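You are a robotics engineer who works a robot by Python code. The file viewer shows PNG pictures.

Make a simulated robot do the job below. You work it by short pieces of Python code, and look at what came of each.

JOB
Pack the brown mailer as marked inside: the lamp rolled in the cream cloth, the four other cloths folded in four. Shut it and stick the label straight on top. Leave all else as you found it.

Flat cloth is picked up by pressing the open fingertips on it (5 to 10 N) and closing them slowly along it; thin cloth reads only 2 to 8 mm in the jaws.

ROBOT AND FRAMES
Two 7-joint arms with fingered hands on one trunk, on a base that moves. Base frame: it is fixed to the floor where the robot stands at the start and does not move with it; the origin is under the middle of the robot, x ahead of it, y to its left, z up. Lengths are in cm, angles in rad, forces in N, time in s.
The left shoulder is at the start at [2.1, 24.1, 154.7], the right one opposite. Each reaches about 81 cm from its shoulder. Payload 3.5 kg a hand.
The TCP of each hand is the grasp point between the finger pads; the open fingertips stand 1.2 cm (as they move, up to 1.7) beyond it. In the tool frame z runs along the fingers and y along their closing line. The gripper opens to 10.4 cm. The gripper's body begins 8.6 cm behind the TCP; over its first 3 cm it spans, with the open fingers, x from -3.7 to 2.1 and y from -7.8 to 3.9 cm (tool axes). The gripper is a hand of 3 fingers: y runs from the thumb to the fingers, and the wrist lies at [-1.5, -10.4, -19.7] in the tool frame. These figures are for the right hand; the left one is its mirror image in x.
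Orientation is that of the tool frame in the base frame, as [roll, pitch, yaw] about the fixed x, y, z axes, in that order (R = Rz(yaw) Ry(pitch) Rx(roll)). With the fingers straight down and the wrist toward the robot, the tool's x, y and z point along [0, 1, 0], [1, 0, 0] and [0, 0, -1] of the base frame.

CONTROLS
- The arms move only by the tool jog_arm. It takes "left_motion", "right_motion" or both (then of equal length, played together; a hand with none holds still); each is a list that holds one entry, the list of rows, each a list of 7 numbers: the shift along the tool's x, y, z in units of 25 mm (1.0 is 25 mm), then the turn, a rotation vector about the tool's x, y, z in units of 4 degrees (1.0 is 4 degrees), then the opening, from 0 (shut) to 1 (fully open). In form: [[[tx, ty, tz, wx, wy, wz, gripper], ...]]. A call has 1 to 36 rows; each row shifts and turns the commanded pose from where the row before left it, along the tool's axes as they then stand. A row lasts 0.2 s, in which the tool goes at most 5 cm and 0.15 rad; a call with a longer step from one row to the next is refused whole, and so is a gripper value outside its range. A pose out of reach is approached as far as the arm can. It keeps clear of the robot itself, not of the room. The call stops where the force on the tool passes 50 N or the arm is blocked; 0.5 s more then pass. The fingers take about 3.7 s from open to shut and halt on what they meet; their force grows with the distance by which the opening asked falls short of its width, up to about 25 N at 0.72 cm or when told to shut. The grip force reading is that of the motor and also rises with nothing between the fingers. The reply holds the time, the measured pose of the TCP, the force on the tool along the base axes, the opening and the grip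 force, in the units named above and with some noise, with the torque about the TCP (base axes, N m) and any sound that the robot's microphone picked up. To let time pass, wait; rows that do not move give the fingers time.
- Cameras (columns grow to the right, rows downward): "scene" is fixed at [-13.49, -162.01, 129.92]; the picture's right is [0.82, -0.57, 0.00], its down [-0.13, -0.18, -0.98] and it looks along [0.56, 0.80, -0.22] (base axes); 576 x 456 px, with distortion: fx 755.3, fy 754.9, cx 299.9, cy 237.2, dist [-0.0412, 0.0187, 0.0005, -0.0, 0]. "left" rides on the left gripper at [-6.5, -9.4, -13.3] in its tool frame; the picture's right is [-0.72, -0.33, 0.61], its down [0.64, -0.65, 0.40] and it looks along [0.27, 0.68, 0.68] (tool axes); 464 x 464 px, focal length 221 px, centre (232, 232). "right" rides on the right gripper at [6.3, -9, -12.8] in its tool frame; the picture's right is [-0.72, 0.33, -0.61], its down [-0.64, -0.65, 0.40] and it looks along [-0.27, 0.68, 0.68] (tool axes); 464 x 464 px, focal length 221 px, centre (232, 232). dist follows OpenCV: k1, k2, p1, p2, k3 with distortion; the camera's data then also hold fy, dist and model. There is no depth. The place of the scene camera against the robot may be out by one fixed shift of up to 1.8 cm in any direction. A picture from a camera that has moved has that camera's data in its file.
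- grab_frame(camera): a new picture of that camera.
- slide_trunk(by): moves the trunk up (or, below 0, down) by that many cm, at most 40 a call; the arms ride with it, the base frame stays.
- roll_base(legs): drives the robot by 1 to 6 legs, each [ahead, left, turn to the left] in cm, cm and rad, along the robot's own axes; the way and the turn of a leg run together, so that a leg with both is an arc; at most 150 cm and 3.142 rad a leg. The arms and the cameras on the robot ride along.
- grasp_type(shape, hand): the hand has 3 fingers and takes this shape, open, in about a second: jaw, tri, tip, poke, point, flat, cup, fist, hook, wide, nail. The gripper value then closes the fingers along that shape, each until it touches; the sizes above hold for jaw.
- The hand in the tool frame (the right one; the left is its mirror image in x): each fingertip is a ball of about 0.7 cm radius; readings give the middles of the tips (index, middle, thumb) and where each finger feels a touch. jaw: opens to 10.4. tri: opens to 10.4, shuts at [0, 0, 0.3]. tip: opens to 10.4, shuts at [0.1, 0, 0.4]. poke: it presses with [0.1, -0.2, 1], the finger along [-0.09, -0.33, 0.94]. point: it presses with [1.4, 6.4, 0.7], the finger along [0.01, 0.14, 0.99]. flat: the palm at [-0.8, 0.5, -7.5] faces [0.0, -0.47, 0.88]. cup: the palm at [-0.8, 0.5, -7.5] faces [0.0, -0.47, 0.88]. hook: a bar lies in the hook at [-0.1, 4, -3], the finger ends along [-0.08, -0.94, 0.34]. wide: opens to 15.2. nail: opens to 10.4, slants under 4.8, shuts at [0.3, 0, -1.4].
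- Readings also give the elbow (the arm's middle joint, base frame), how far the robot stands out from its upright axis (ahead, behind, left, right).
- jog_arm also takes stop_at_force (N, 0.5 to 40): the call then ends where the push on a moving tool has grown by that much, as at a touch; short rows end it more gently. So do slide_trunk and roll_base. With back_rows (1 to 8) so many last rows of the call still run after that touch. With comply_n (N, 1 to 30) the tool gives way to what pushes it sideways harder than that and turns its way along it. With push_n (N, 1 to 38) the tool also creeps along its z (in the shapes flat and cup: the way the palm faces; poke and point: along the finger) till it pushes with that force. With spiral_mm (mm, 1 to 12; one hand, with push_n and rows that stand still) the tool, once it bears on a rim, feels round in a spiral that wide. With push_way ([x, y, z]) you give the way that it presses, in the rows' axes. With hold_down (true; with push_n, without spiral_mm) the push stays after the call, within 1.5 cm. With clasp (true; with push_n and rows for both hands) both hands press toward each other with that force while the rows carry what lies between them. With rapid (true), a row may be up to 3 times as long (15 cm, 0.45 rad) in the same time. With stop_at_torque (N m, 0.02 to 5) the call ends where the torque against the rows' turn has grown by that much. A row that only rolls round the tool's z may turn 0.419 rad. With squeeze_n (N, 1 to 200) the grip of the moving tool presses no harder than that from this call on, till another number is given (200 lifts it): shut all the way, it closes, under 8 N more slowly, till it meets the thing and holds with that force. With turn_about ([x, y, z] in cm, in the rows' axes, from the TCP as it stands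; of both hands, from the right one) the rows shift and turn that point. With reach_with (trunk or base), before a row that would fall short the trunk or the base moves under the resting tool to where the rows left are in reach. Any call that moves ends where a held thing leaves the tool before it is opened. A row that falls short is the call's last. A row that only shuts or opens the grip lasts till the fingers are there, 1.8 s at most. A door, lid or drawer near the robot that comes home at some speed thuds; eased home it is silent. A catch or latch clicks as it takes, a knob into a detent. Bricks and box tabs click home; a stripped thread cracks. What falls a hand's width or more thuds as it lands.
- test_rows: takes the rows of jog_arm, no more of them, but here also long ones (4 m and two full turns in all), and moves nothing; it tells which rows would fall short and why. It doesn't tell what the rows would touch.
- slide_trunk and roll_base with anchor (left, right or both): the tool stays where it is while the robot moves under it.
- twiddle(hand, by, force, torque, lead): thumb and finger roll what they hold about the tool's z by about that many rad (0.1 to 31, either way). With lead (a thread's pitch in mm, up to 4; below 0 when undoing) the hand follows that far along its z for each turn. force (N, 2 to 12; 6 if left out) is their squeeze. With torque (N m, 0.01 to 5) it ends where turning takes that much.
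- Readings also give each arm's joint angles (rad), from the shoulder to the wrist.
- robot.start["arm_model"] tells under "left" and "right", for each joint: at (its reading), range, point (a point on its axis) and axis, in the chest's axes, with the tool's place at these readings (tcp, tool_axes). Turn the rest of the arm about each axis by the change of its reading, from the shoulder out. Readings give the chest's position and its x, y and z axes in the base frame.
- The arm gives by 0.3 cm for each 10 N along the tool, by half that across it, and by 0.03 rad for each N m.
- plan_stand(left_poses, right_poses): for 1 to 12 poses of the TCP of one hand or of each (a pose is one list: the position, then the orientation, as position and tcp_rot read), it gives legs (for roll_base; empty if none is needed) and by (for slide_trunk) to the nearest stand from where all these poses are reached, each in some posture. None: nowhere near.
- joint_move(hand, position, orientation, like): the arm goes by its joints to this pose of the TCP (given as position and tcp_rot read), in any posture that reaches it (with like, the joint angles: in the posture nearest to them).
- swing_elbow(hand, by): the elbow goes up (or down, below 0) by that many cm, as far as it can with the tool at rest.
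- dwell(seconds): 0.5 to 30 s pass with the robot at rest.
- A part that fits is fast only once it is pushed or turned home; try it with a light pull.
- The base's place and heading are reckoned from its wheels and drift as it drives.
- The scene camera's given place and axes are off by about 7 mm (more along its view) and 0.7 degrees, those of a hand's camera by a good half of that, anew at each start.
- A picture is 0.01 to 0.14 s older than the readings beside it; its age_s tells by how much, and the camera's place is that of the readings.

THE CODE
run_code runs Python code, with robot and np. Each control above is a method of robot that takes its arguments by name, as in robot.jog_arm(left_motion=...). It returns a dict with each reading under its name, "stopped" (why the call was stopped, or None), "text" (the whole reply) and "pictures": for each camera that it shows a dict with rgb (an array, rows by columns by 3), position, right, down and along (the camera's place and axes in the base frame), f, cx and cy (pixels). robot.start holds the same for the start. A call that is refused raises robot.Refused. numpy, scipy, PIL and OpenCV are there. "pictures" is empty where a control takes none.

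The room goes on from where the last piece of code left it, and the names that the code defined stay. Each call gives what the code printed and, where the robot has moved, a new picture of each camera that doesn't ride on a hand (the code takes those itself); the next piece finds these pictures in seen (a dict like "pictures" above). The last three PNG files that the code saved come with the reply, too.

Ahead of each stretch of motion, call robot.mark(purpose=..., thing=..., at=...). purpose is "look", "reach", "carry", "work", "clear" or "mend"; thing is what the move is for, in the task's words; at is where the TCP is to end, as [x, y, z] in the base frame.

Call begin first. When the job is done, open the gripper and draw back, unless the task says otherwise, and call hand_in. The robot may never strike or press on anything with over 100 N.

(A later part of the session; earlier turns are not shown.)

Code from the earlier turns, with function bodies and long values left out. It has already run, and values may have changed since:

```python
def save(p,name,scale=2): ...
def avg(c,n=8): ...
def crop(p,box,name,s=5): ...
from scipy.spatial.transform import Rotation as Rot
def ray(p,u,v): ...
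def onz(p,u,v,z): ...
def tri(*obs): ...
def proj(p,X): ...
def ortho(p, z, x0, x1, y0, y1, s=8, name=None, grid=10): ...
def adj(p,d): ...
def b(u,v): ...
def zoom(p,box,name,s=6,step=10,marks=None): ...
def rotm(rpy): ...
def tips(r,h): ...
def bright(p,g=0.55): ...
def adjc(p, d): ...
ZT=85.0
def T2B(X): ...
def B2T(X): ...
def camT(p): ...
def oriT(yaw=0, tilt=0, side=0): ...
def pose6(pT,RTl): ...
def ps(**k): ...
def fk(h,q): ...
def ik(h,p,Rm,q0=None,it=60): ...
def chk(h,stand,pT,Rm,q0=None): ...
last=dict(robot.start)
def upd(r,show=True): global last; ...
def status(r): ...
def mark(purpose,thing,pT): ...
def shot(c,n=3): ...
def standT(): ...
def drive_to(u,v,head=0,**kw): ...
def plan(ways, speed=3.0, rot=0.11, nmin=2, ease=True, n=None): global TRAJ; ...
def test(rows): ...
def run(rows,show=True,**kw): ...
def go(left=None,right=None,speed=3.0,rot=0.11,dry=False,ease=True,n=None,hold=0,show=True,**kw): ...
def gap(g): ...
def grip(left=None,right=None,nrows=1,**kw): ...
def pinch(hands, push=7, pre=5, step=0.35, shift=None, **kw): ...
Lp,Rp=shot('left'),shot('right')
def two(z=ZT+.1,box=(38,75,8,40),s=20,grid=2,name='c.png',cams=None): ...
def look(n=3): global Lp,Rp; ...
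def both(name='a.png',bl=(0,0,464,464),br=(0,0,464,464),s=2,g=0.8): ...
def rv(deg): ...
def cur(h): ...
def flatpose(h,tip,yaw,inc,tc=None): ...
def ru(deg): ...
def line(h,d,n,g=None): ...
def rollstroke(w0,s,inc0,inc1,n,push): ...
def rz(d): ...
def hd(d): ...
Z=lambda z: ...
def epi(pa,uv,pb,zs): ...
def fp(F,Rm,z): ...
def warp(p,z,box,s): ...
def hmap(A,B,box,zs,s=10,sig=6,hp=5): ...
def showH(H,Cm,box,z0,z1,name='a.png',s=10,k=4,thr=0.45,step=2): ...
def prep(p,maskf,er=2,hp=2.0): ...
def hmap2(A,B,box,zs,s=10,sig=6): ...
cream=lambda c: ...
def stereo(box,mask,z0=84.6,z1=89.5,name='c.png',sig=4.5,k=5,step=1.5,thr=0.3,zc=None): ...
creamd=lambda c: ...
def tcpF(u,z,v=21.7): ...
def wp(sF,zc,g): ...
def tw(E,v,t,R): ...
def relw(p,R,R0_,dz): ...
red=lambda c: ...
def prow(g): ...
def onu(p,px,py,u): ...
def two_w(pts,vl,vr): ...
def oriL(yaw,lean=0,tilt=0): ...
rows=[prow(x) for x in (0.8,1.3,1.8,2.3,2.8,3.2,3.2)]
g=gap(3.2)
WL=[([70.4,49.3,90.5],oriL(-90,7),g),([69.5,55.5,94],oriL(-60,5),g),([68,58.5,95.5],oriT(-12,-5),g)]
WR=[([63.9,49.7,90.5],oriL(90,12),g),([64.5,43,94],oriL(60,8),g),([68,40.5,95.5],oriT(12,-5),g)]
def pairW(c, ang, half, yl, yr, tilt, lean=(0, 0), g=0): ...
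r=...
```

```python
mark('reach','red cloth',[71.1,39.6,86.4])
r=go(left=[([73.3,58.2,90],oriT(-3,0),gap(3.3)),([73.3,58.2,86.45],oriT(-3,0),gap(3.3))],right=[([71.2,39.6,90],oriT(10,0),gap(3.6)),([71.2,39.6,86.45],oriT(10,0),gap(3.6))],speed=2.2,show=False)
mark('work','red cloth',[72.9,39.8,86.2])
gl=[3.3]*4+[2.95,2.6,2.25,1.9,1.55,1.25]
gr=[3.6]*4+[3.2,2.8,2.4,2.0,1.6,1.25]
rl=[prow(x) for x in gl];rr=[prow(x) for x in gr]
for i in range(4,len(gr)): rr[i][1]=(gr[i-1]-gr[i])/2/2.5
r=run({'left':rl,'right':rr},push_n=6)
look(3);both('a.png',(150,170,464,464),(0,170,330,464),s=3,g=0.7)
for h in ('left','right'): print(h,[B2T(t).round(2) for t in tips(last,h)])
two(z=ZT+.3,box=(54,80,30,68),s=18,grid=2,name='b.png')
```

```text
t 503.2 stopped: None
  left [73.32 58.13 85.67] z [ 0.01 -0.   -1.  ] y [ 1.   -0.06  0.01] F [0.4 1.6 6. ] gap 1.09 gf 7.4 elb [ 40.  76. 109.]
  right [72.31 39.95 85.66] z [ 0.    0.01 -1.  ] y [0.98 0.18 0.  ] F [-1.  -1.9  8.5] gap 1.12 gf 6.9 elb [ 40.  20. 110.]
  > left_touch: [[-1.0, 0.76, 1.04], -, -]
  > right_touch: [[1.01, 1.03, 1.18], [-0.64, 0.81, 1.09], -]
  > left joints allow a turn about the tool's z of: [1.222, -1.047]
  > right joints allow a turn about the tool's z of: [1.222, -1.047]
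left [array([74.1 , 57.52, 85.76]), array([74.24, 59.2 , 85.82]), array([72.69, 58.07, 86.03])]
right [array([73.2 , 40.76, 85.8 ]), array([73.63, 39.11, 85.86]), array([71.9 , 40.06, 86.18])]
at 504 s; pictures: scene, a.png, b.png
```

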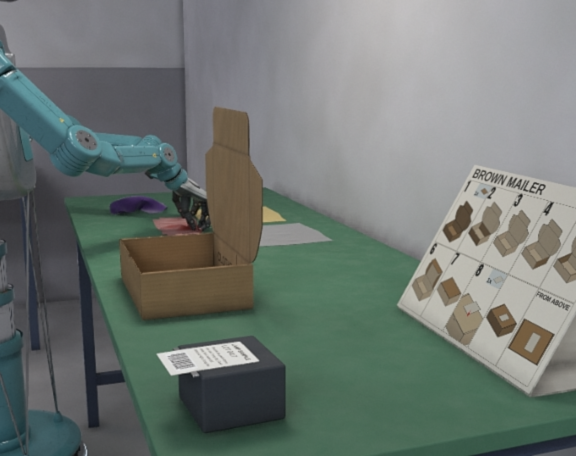

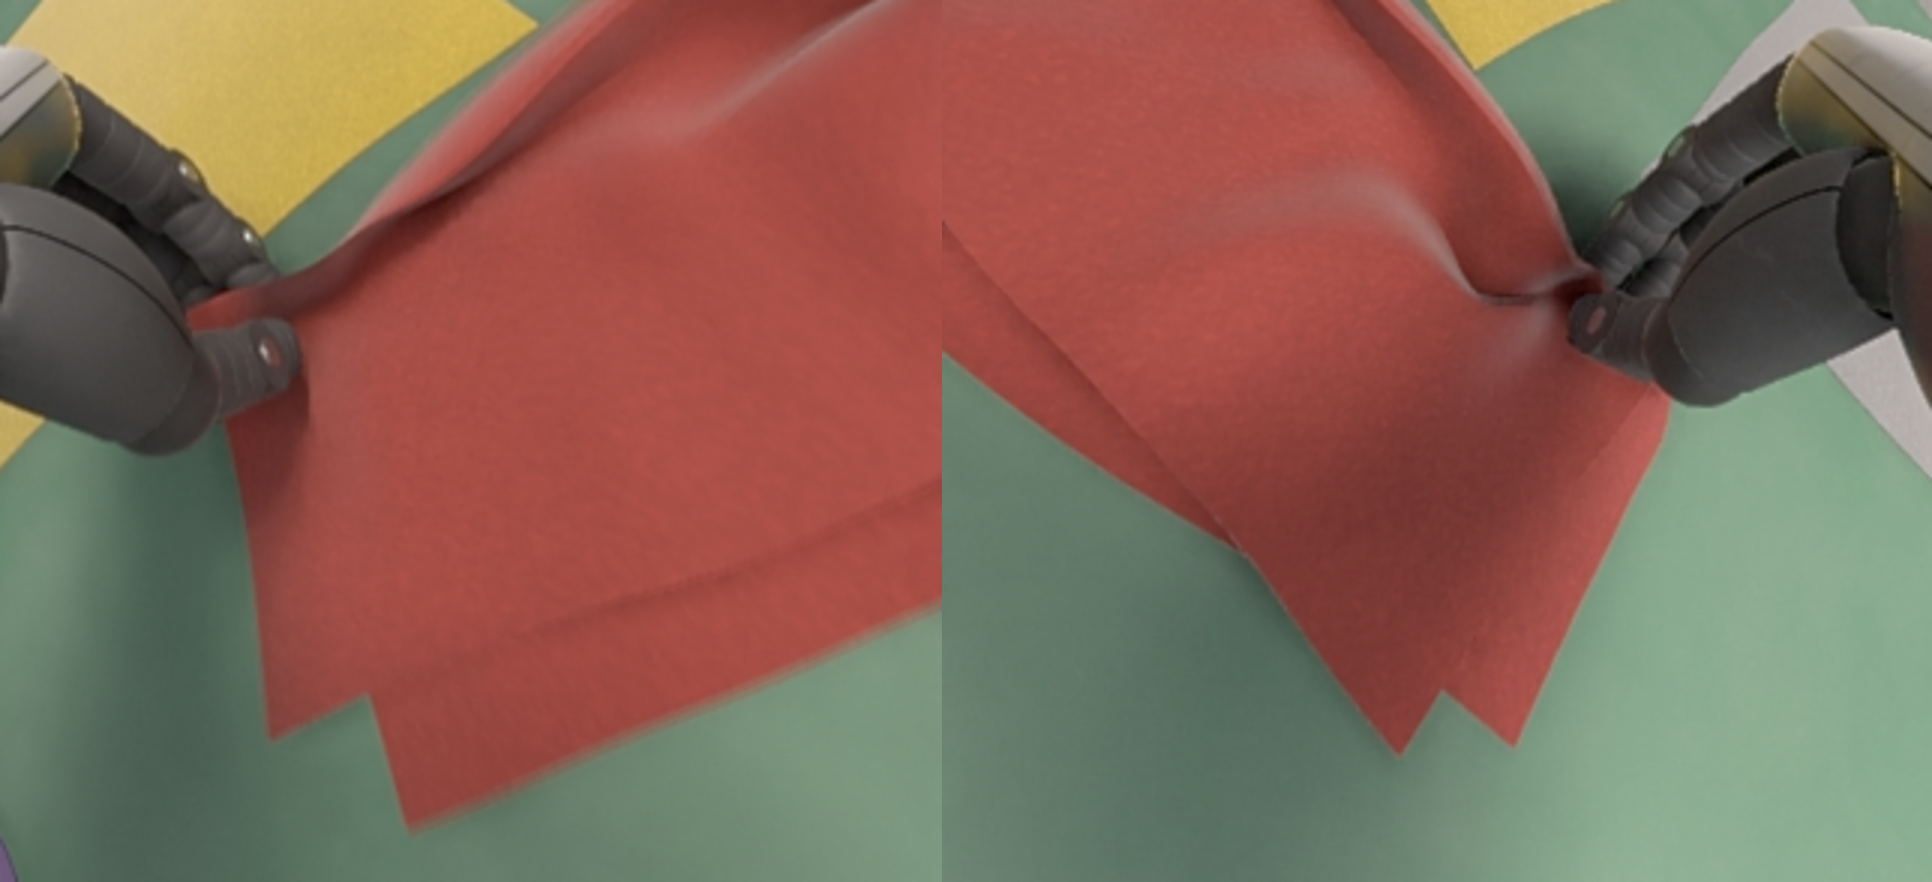

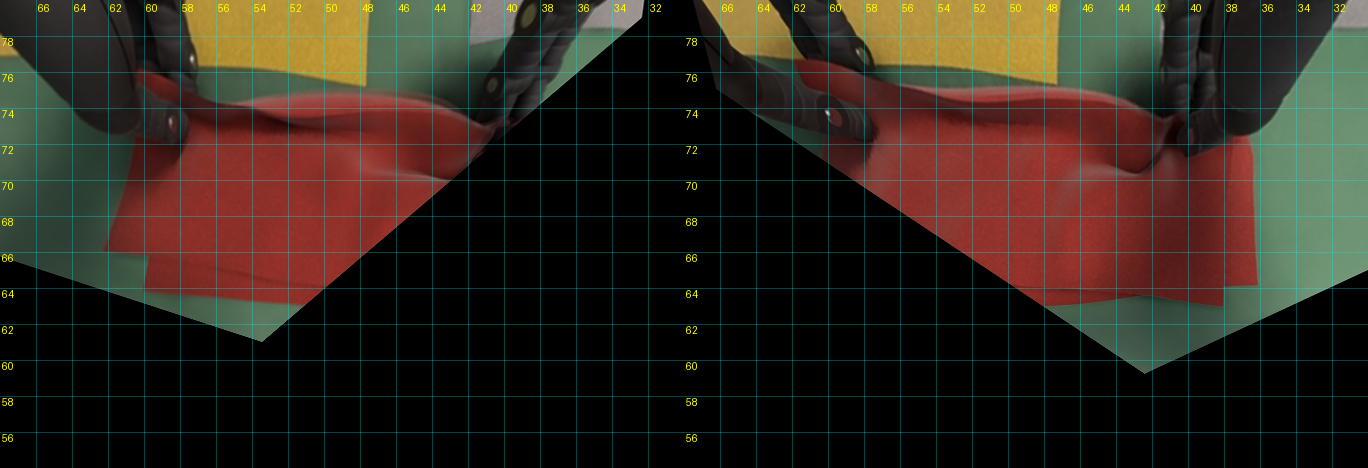

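```python
rows=[prow(0.5),prow(0),prow(0)]
r=run({'left':rows,'right':rows},push_n=4,squeeze_n=12)
print(last['left_fingertips'],last['right_fingertips'])
if not r['stopped']:
    mark('carry','red cloth',[70,40,95])
    pl,pr=cur('left')[0],cur('right')[0]
    r=go(left=[([72.6,pl[1],89.5],oriT(-3,0),0),([70.5,pl[1],95],oriT(-5,0),0)],right=[([71.8,pr[1],89.5],oriT(10,0),0),([69.0,pr[1]+0.05,95],oriT(8,0),0)],speed=2)
look(3);both('a.png',s=2)
print(last['left_fingertips'],last['right_fingertips'])
```

```text
t 505.5 stopped: None
  left [73.38 58.14 85.92] z [ 0. -0. -1.] y [ 1.   -0.06  0.  ] F [ 0.3 -0.7  4.2] gap 0.23 gf 11.9 elb [ 40.  76. 109.]
  right [72.33 39.97 86.01] z [ 0.  0. -1.] y [0.98 0.18 0.  ] F [ 0.4 -0.3  3.9] gap 0.43 gf 11.6 elb [ 40.  20. 110.]
  > left_mean force: [-0.04, -0.51, 4.57]
  > right_mean force: [0.19, -0.27, 4.91]
  > left joints allow a turn about the tool's z of: [1.222, -1.047]
  > right joints allow a turn about the tool's z of: [1.222, -1.047]
[[-0.64, 0.75, 0.44], [1.13, 0.52, 0.35], [-0.03, -0.69, 0.19]] [[0.64, 0.86, 0.32], [-1.05, 0.83, 0.35], [0.12, -0.45, 0.16]]
t 507.4 stopped: None
  left [70.44 58.17 94.99] z [ 0.  0. -1.] y [ 1.   -0.08  0.  ] F [-0.2  0.1  0.2] gap 0.23 gf 12.2 elb [ 40.  79. 110.]
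  right [69.   39.93 94.93] z [-0.01 -0.   -1.  ] y [ 0.99  0.14 -0.01] F [ 0.9 -0.4 -0.3] gap 0.42 gf 12.5 elb [ 40.  17. 111.]
  > left joints allow a turn about the tool's z of: [1.745, -1.745]
  > right joints allow a turn about the tool's z of: [1.745, -1.745]
[[-0.64, 0.75, 0.44], [1.13, 0.52, 0.35], [-0.03, -0.69, 0.19]] [[0.64, 0.86, 0.32], [-1.05, 0.83, 0.35], [0.12, -0.45, 0.16]]
at 508 s; pictures: scene, a.png
```

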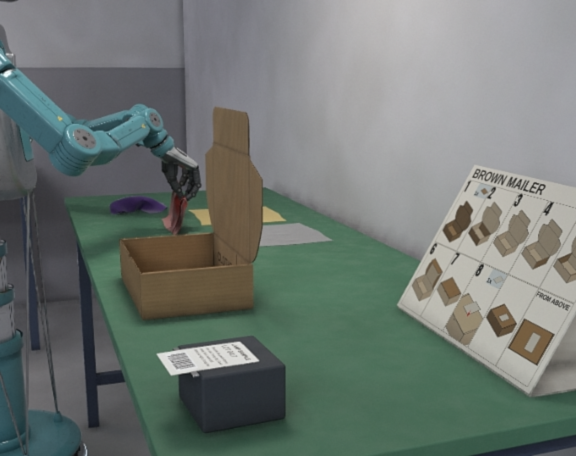

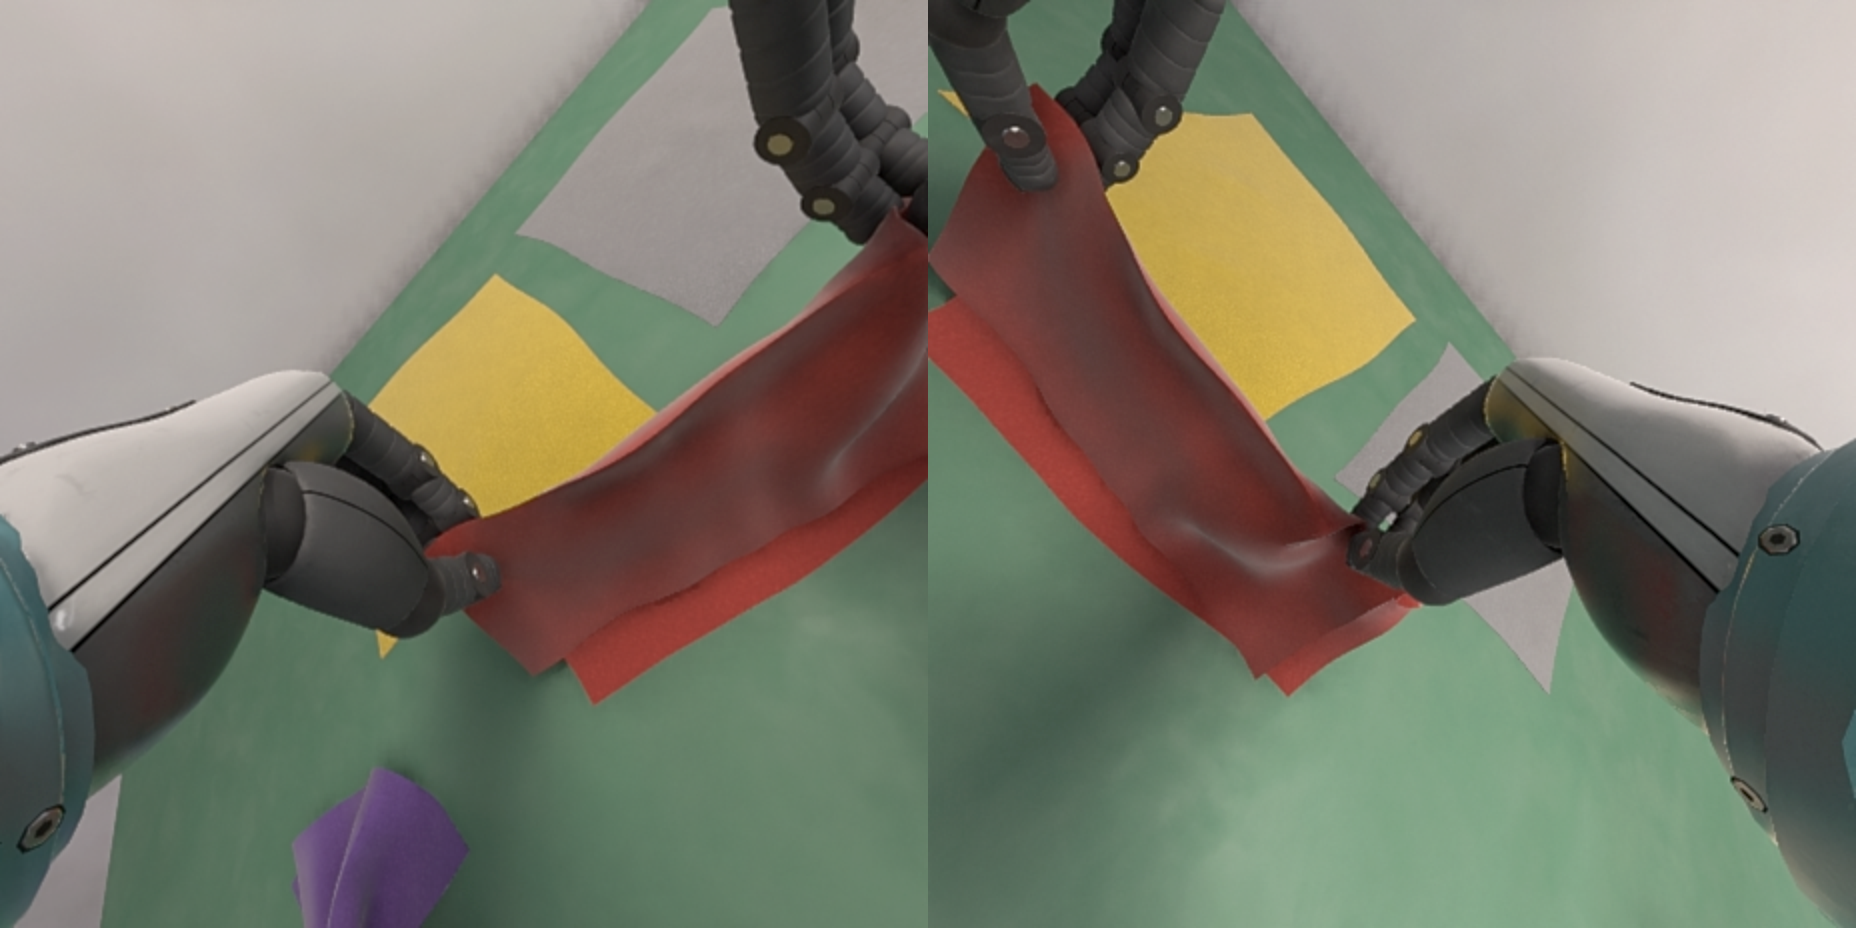

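```python
def virt(p,R,stand):
    # pose at a future stand -> equivalent pose at the present stand
    (u0,v0),h0=standT();Rz=Rot.from_euler('z',h0-np.radians(stand[2])).as_matrix()
    return Rz@(np.array(p,float)-[stand[0],stand[1],0])+[u0,v0,0],Rz@R
def vw(W,stand): return [(*virt(w[0],w[1],stand),w[2]) for w in W]
def unvirt(p,stand):
    (u0,v0),h0=standT();Rz=Rot.from_euler('z',np.radians(stand[2])-h0).as_matrix()
    return Rz@(np.array(p,float)-[u0,v0,0])+[stand[0],stand[1],0]
def dry(left=None,right=None,**k):
    import io,contextlib
    with contextlib.redirect_stdout(io.StringIO()): r=go(left=left,right=right,dry=True,**k)
    t=r['text'];return 'OK' if 'every row' in t else t.split('fingertips at')[0][:420]
hf=9.15
P1=[pairW((65,52,102),-25,hf,0,12,0),pairW((57,60,103),-50,hf,0,12,0)]
for st in ((13,50,-20),(13,50,-30),(12,54,-25)):
    P2=[pairW((50,47,100),-90,hf,0,12,0,(6,0)),pairW((50,41.5,96),-90,hf,0,12,-6,(6,0)),pairW((50,35.5,91.3),-90,hf,0,12,-12,(6,0)),pairW((50,30,87.3),-90,hf,0,12,-18,(6,0))]
    print(st,unvirt((57,60,103),st).round(1),dry([p[0] for p in P1]+vw([p[0] for p in P2],st),[p[1] for p in P1]+vw([p[1] for p in P2],st),speed=4.5,rot=.14,ease=False))
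```

```text
(13, 50, -20) [ 54.8  46.7 103. ] right hand would fall short: row 11 (row 11: joint 2, 6, 7 at its end (1 is at the shoulder); short by 0.6 cm and 0.017 rad; another posture of the arm reaches the last pose; with reach_with the robot looks for a place from which the rows are in reach)
left 
(13, 50, -30) [ 53.6  39.5 103. ] right hand would fall short: row 9 (row 9: joint 2, 6 at its end (1 is at the shoulder); short by 2.3 cm and 0.035 rad; another posture of the arm reaches the last pose; with reach_with the robot looks for a place from which the rows are in reach)
left 
(12, 54, -25) [ 53.3  47.1 103. ] OK
at 508 s; pictures: scene
```

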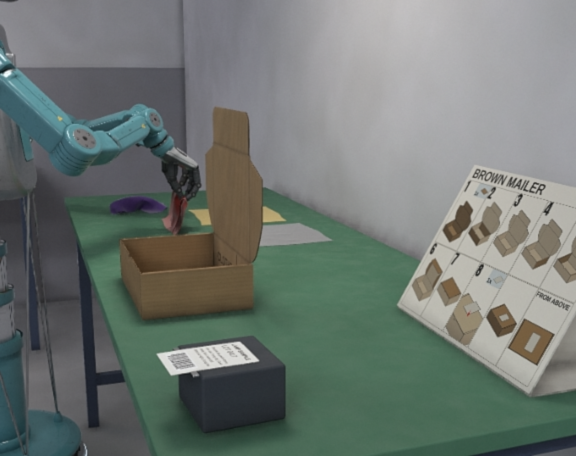

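```python
st=(12,54,-25)
P1=[pairW((67.5,50,99.5),-13,hf,0,12,0),pairW((63,53.5,102.5),-31,hf,0,12,0),pairW((57.5,58,103),-52,hf,0,12,0)]
P2=[pairW((50,44.5,99.5),-90,hf,0,12,0,(6,0)),pairW((50,39.5,96),-90,hf,0,12,-6,(6,0)),pairW((50,33.5,91.3),-90,hf,0,12,-12,(6,0)),pairW((50,28,87.4),-90,hf,0,12,-18,(6,0))]
print(unvirt((57.5,58,103),st).round(1))
d=dry([p[0] for p in P1]+vw([p[0] for p in P2],st),[p[1] for p in P1]+vw([p[1] for p in P2],st),speed=4.5,rot=.14,ease=False);print(d)
if d=='OK':
    mark('carry','red cloth',P2[-1][1][0])
    r=go(left=[p[0] for p in P1],right=[p[1] for p in P1],speed=2.5)
    print(np.linalg.norm(TRAJ['left'][0]-TRAJ['right'][0],axis=1).round(1))
    if not r['stopped']:
        drive_to(st[0],st[1],np.radians(st[2]))
        print(dry([p[0] for p in P2],[p[1] for p in P2],speed=2));print(np.linalg.norm(TRAJ['left'][0]-TRAJ['right'][0],axis=1).round(1))
        look(3);both('a.png',s=2)
```

```text
[ 53.   45.1 103. ]
OK
t 512.0 stopped: None
  left [ 64.76  63.63 103.03] z [-0.01  0.   -1.  ] y [ 0.62 -0.79 -0.  ] F [0.9 0.1 0.1] gap 0.26 gf 11.8 elb [ 39.  89. 115.]
  right [ 50.37  52.46 103.02] z [ 0.  0. -1.] y [ 0.76 -0.65  0.  ] F [ 0.7 -0.4 -0.2] gap 0.39 gf 12.2 elb [ 49.  31. 127.]
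  > left joints allow a turn about the tool's z of: [2.793, -1.222]
  > right joints allow a turn about the tool's z of: [0.524, -2.094]
[18.3 18.3 18.3 18.3 18.3 18.3 18.3 18.3 18.3 18.3 18.3 18.3 18.3 18.3]
t 514.1 stopped: None
  left [ 62.07  46.99 103.04] z [-0.  0. -1.] y [ 0.23 -0.97 -0.  ] F [0.4 0.1 0.3] gap 0.12 gf 12.5 elb [ 49.  81. 115.]
  right [ 44.33  42.82 102.99] z [ 0. -0. -1.] y [ 0.43 -0.9   0.  ] F [ 0.6 -0.2 -0.2] gap 0.38 gf 11.9 elb [ 35.  24. 127.]
stand (array([11.64 , 53.465]), np.float64(-0.4324357618448815)) [27.06, 47.28, 132.37]
OK
[18.2 18.2 18.2 18.3 18.3 18.3 18.3 18.3 18.3 18.3 18.3 18.3 18.3 18.3 18.3 18.3]
at 515 s; pictures: scene, a.png
```

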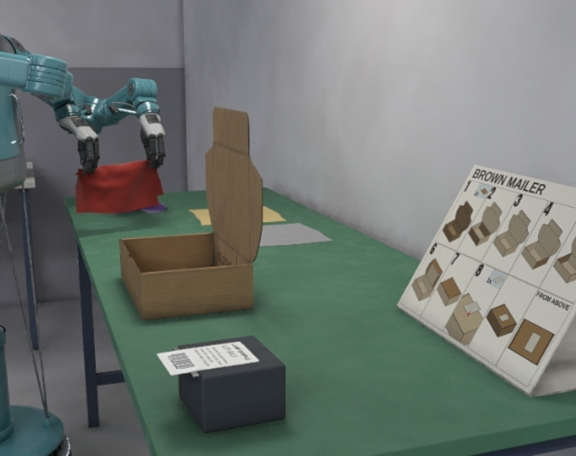

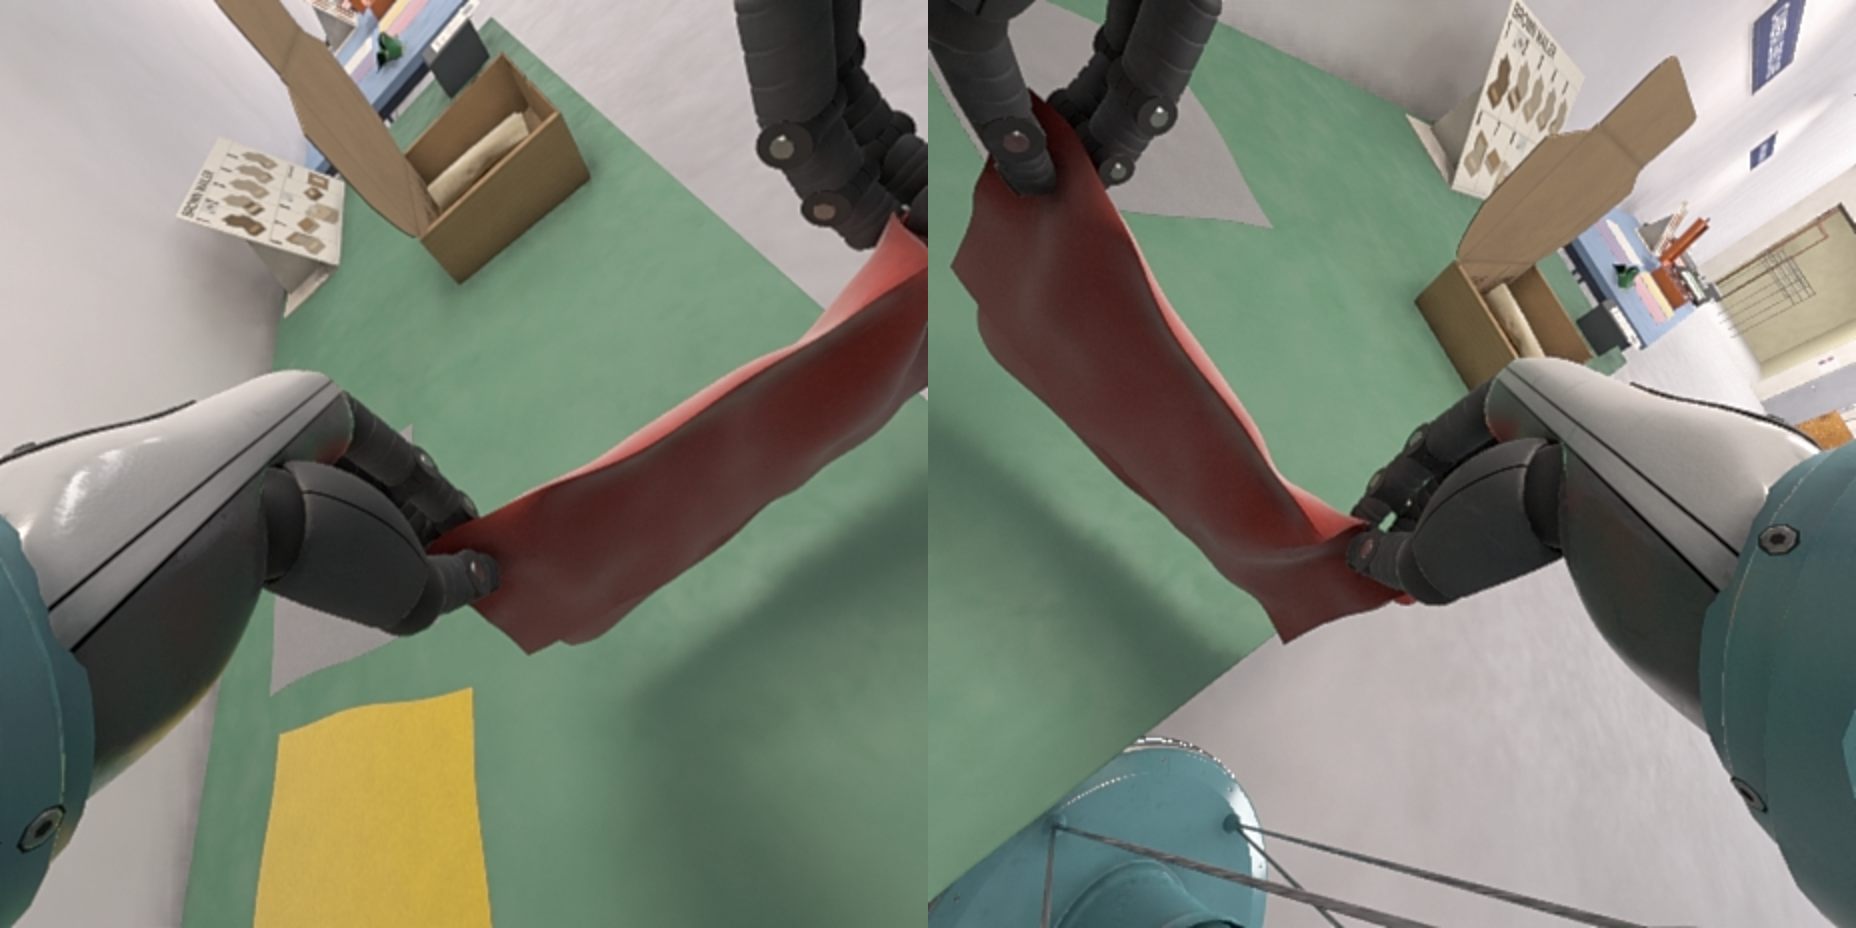

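```python
print([onz(Rp,x,y,85) for x,y in ((171,321),(101,375),(10,445))],[onz(Lp,x,y,85) for x,y in ((410,153),(300,58))])
r=go(left=[p[0] for p in P2],right=[p[1] for p in P2],speed=1.9)
look(3);both('a.png',s=2);two(z=ZT+.2,box=(34,68,20,46),s=20,grid=2,name='b.png')
```

```text
[array([40.92 , 40.511, 85.   ]), array([40.857, 50.109, 85.   ]), array([40.821, 57.591, 85.   ])] [array([41.524, 31.195, 85.   ]), array([ 42.172, -12.098,  85.   ])]
t 518.4 stopped: None
  left [59.16 27.98 87.36] z [ 0.09  0.31 -0.95] y [ 0.03 -0.95 -0.3 ] F [1.4 0.1 0.4] gap 0.03 gf 12.1 elb [ 44.  54. 119.]
  right [40.82 28.   87.39] z [-0.07  0.3  -0.95] y [ 0.2  -0.93 -0.3 ] F [ 0.8 -0.7  0. ] gap 0.38 gf 12.4 elb [ 24.  10. 120.]
  > left joints allow a turn about the tool's z of: [0.0, -0.873]
  > right joints allow a turn about the tool's z of: [1.047, -6.283]
at 518 s; pictures: scene, a.png, b.png
```

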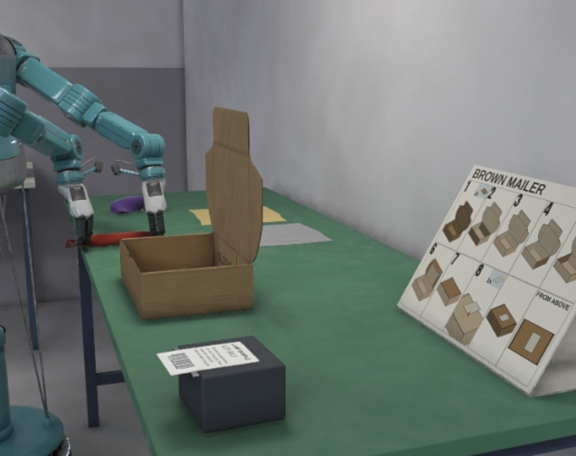

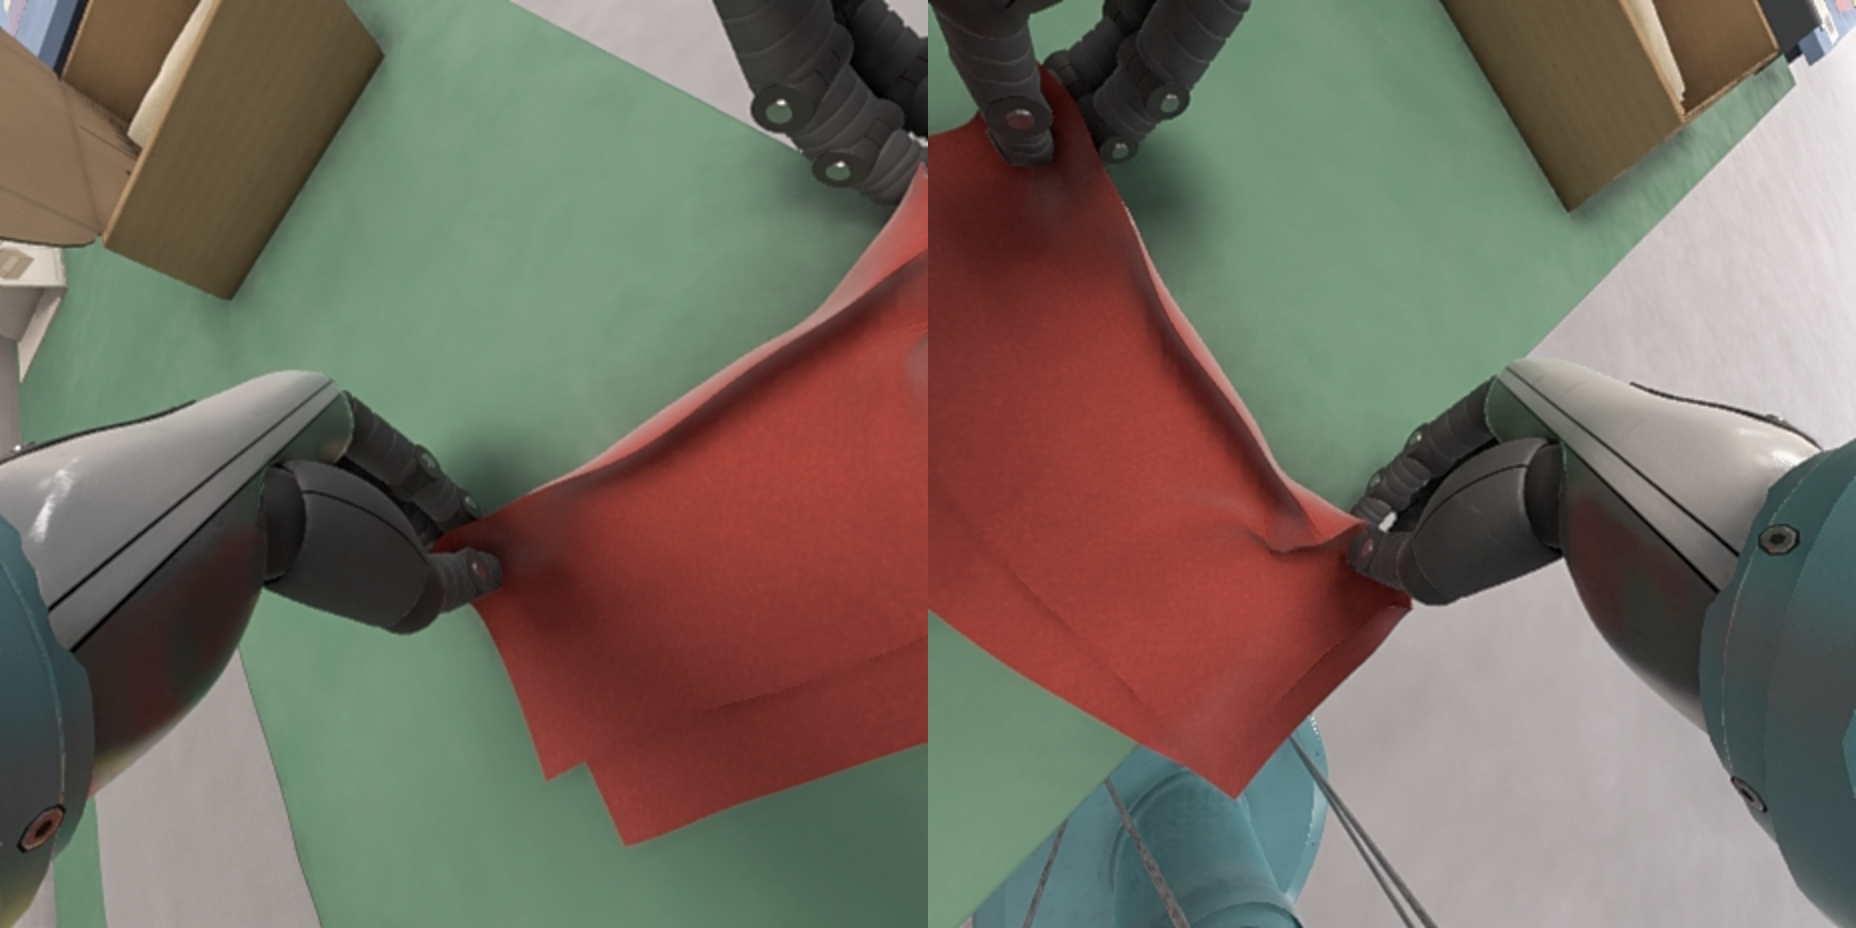

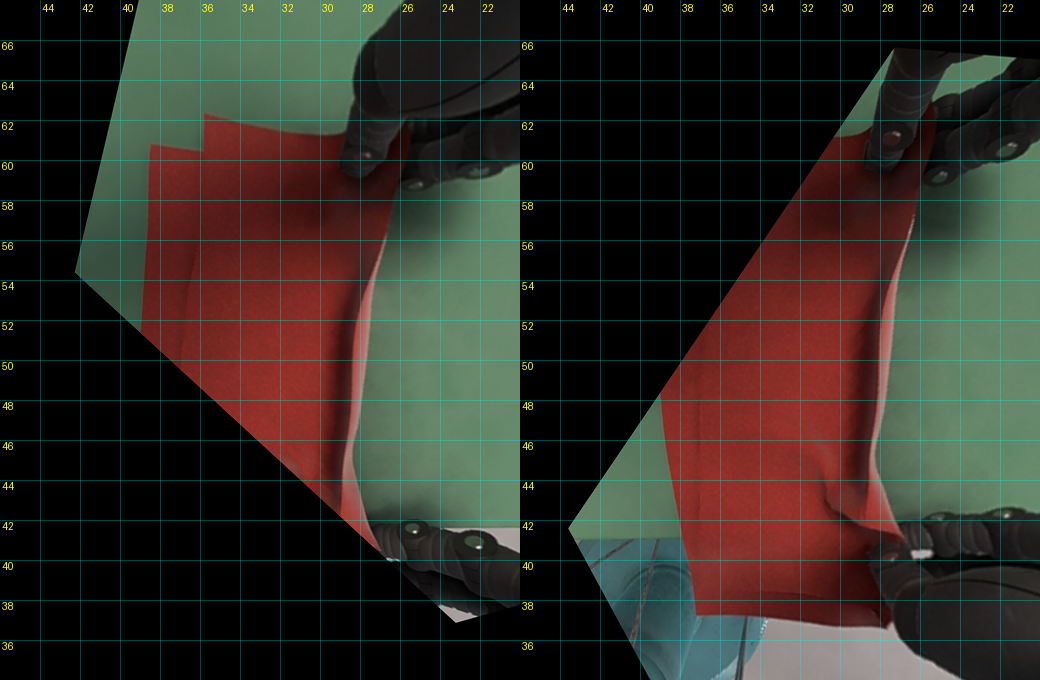

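```python
mark('work','red cloth',[59.2,29.3,86.2])
Rl=oriL(-90,6,3)
WL=[([59.15,28.0,86.55],Rl,0)];WR=[([40.8,28.0,86.9],oriL(-78,0,-12),0)]
print(dry(WL,WR))
r=go(left=WL,right=WR,speed=1.5,show=False)
gl=[0,0,0.7,1.2,1.7,2.2,2.7]
rl=[prow(x) for x in gl]
for i in range(1,len(gl)): rl[i][1]=-(gl[i]-gl[i-1])/2/2.5
r=run({'left':rl},push_n=2.5)
look(3);both('a.png',s=2);two(z=ZT+.2,box=(34,68,20,46),s=20,grid=2,name='b.png')
for h in ('left','right'): print(h,[B2T(t).round(2) for t in tips(last,h)])
```

```text
OK
t 521.9 stopped: None
  left [59.14 29.3  86.56] z [ 0.1  -0.05 -0.99] y [-0.   -1.    0.05] F [ 0.6 -0.3  0.1] gap 2.54 gf 0.0 elb [ 48.  65. 114.]
  right [40.78 28.   86.91] z [-0.04  0.21 -0.98] y [ 0.2  -0.95 -0.21] F [ 0.8 -0.6  0.4] gap 0.38 gf 11.5 elb [ 25.  11. 120.]
  > left joints allow a turn about the tool's z of: [0.524, -0.698]
left [array([58.56, 27.28, 86.19]), array([60.24, 27.27, 86.37]), array([59.18, 31.42, 86.09])]
right [array([41.64, 27.49, 86.43]), array([39.94, 27.2 , 86.5 ]), array([40.7 , 28.57, 86.85])]
at 522 s; pictures: scene, a.png, b.png
```

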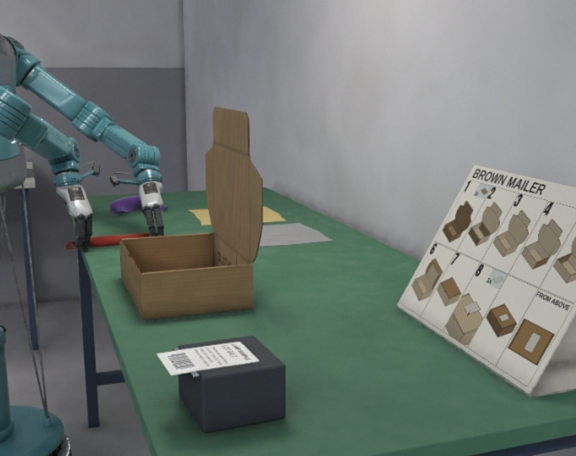

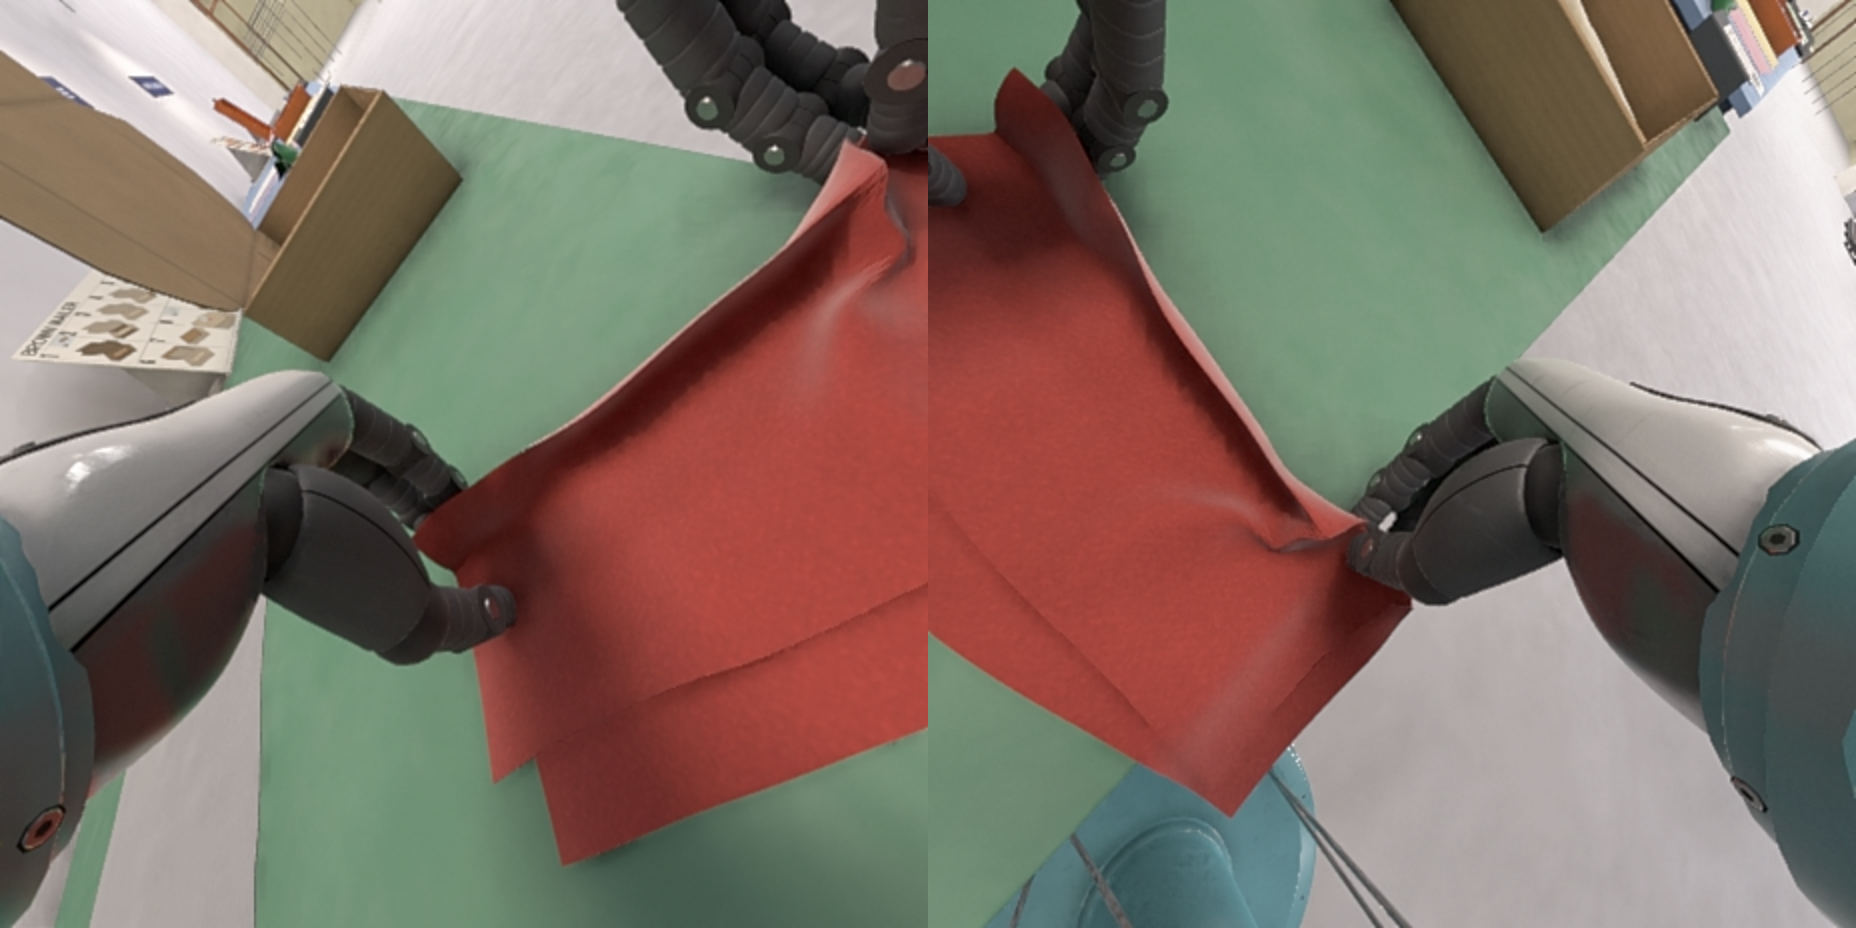

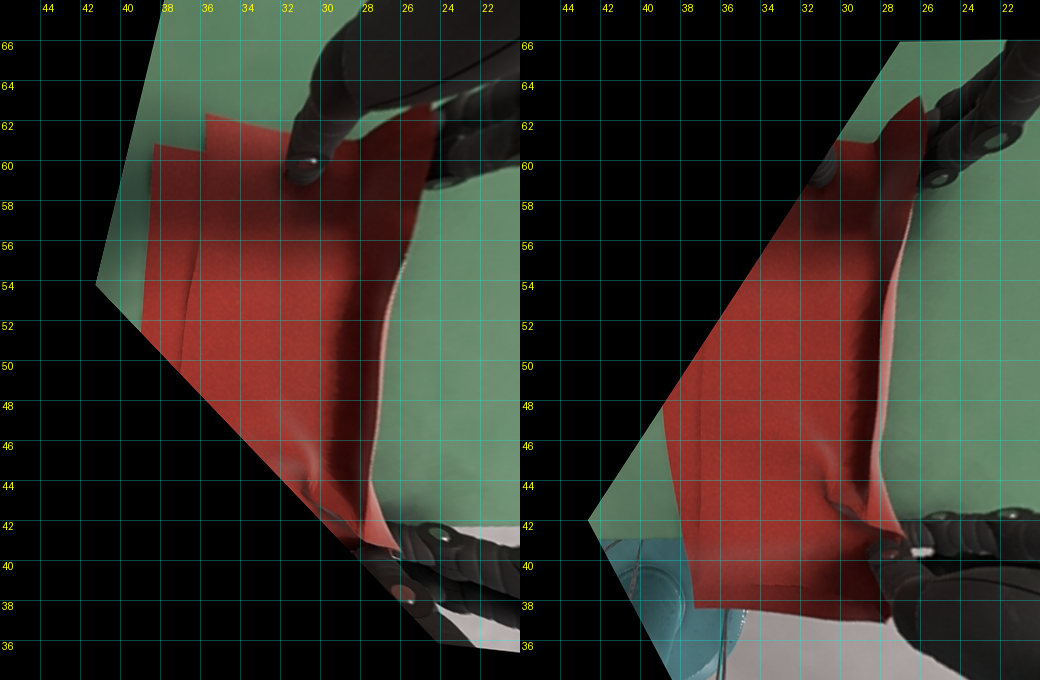

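```python
rl=[prow(2.7)]*3+[prow(x) for x in (3.3,3.9,4.5,5.1,5.7,6.3,6.9)]
r=run({'left':rl},push_n=3)
look(3);both('a.png',s=2);two(z=ZT+.2,box=(34,68,20,46),s=20,grid=2,name='b.png')
for h in ('left','right'): print(h,[B2T(t).round(2) for t in tips(last,h)])
```

```text
t 525.6 stopped: None
  left [59.17 29.26 86.14] z [ 0.1  -0.05 -0.99] y [-0.   -1.    0.05] F [ 0.5 -0.5  3.4] gap 7.18 gf 0.1 elb [ 48.  65. 114.]
  right [40.78 28.   86.91] z [-0.04  0.21 -0.98] y [ 0.2  -0.95 -0.21] F [ 0.8 -0.8  0.5] gap 0.38 gf 12.5 elb [ 25.  11. 120.]
  > left_mean force: [0.25, -0.63, 2.69]
  > right_mean force: [0.57, -0.88, 0.43]
  > left joints allow a turn about the tool's z of: [0.524, -0.698]
left [array([58.6 , 25.12, 86.06]), array([60.35, 25.2 , 86.24]), array([59.16, 33.9 , 85.77])]
right [array([41.64, 27.5 , 86.43]), array([39.94, 27.21, 86.5 ]), array([40.7 , 28.58, 86.85])]
at 526 s; pictures: scene, a.png, b.png
```

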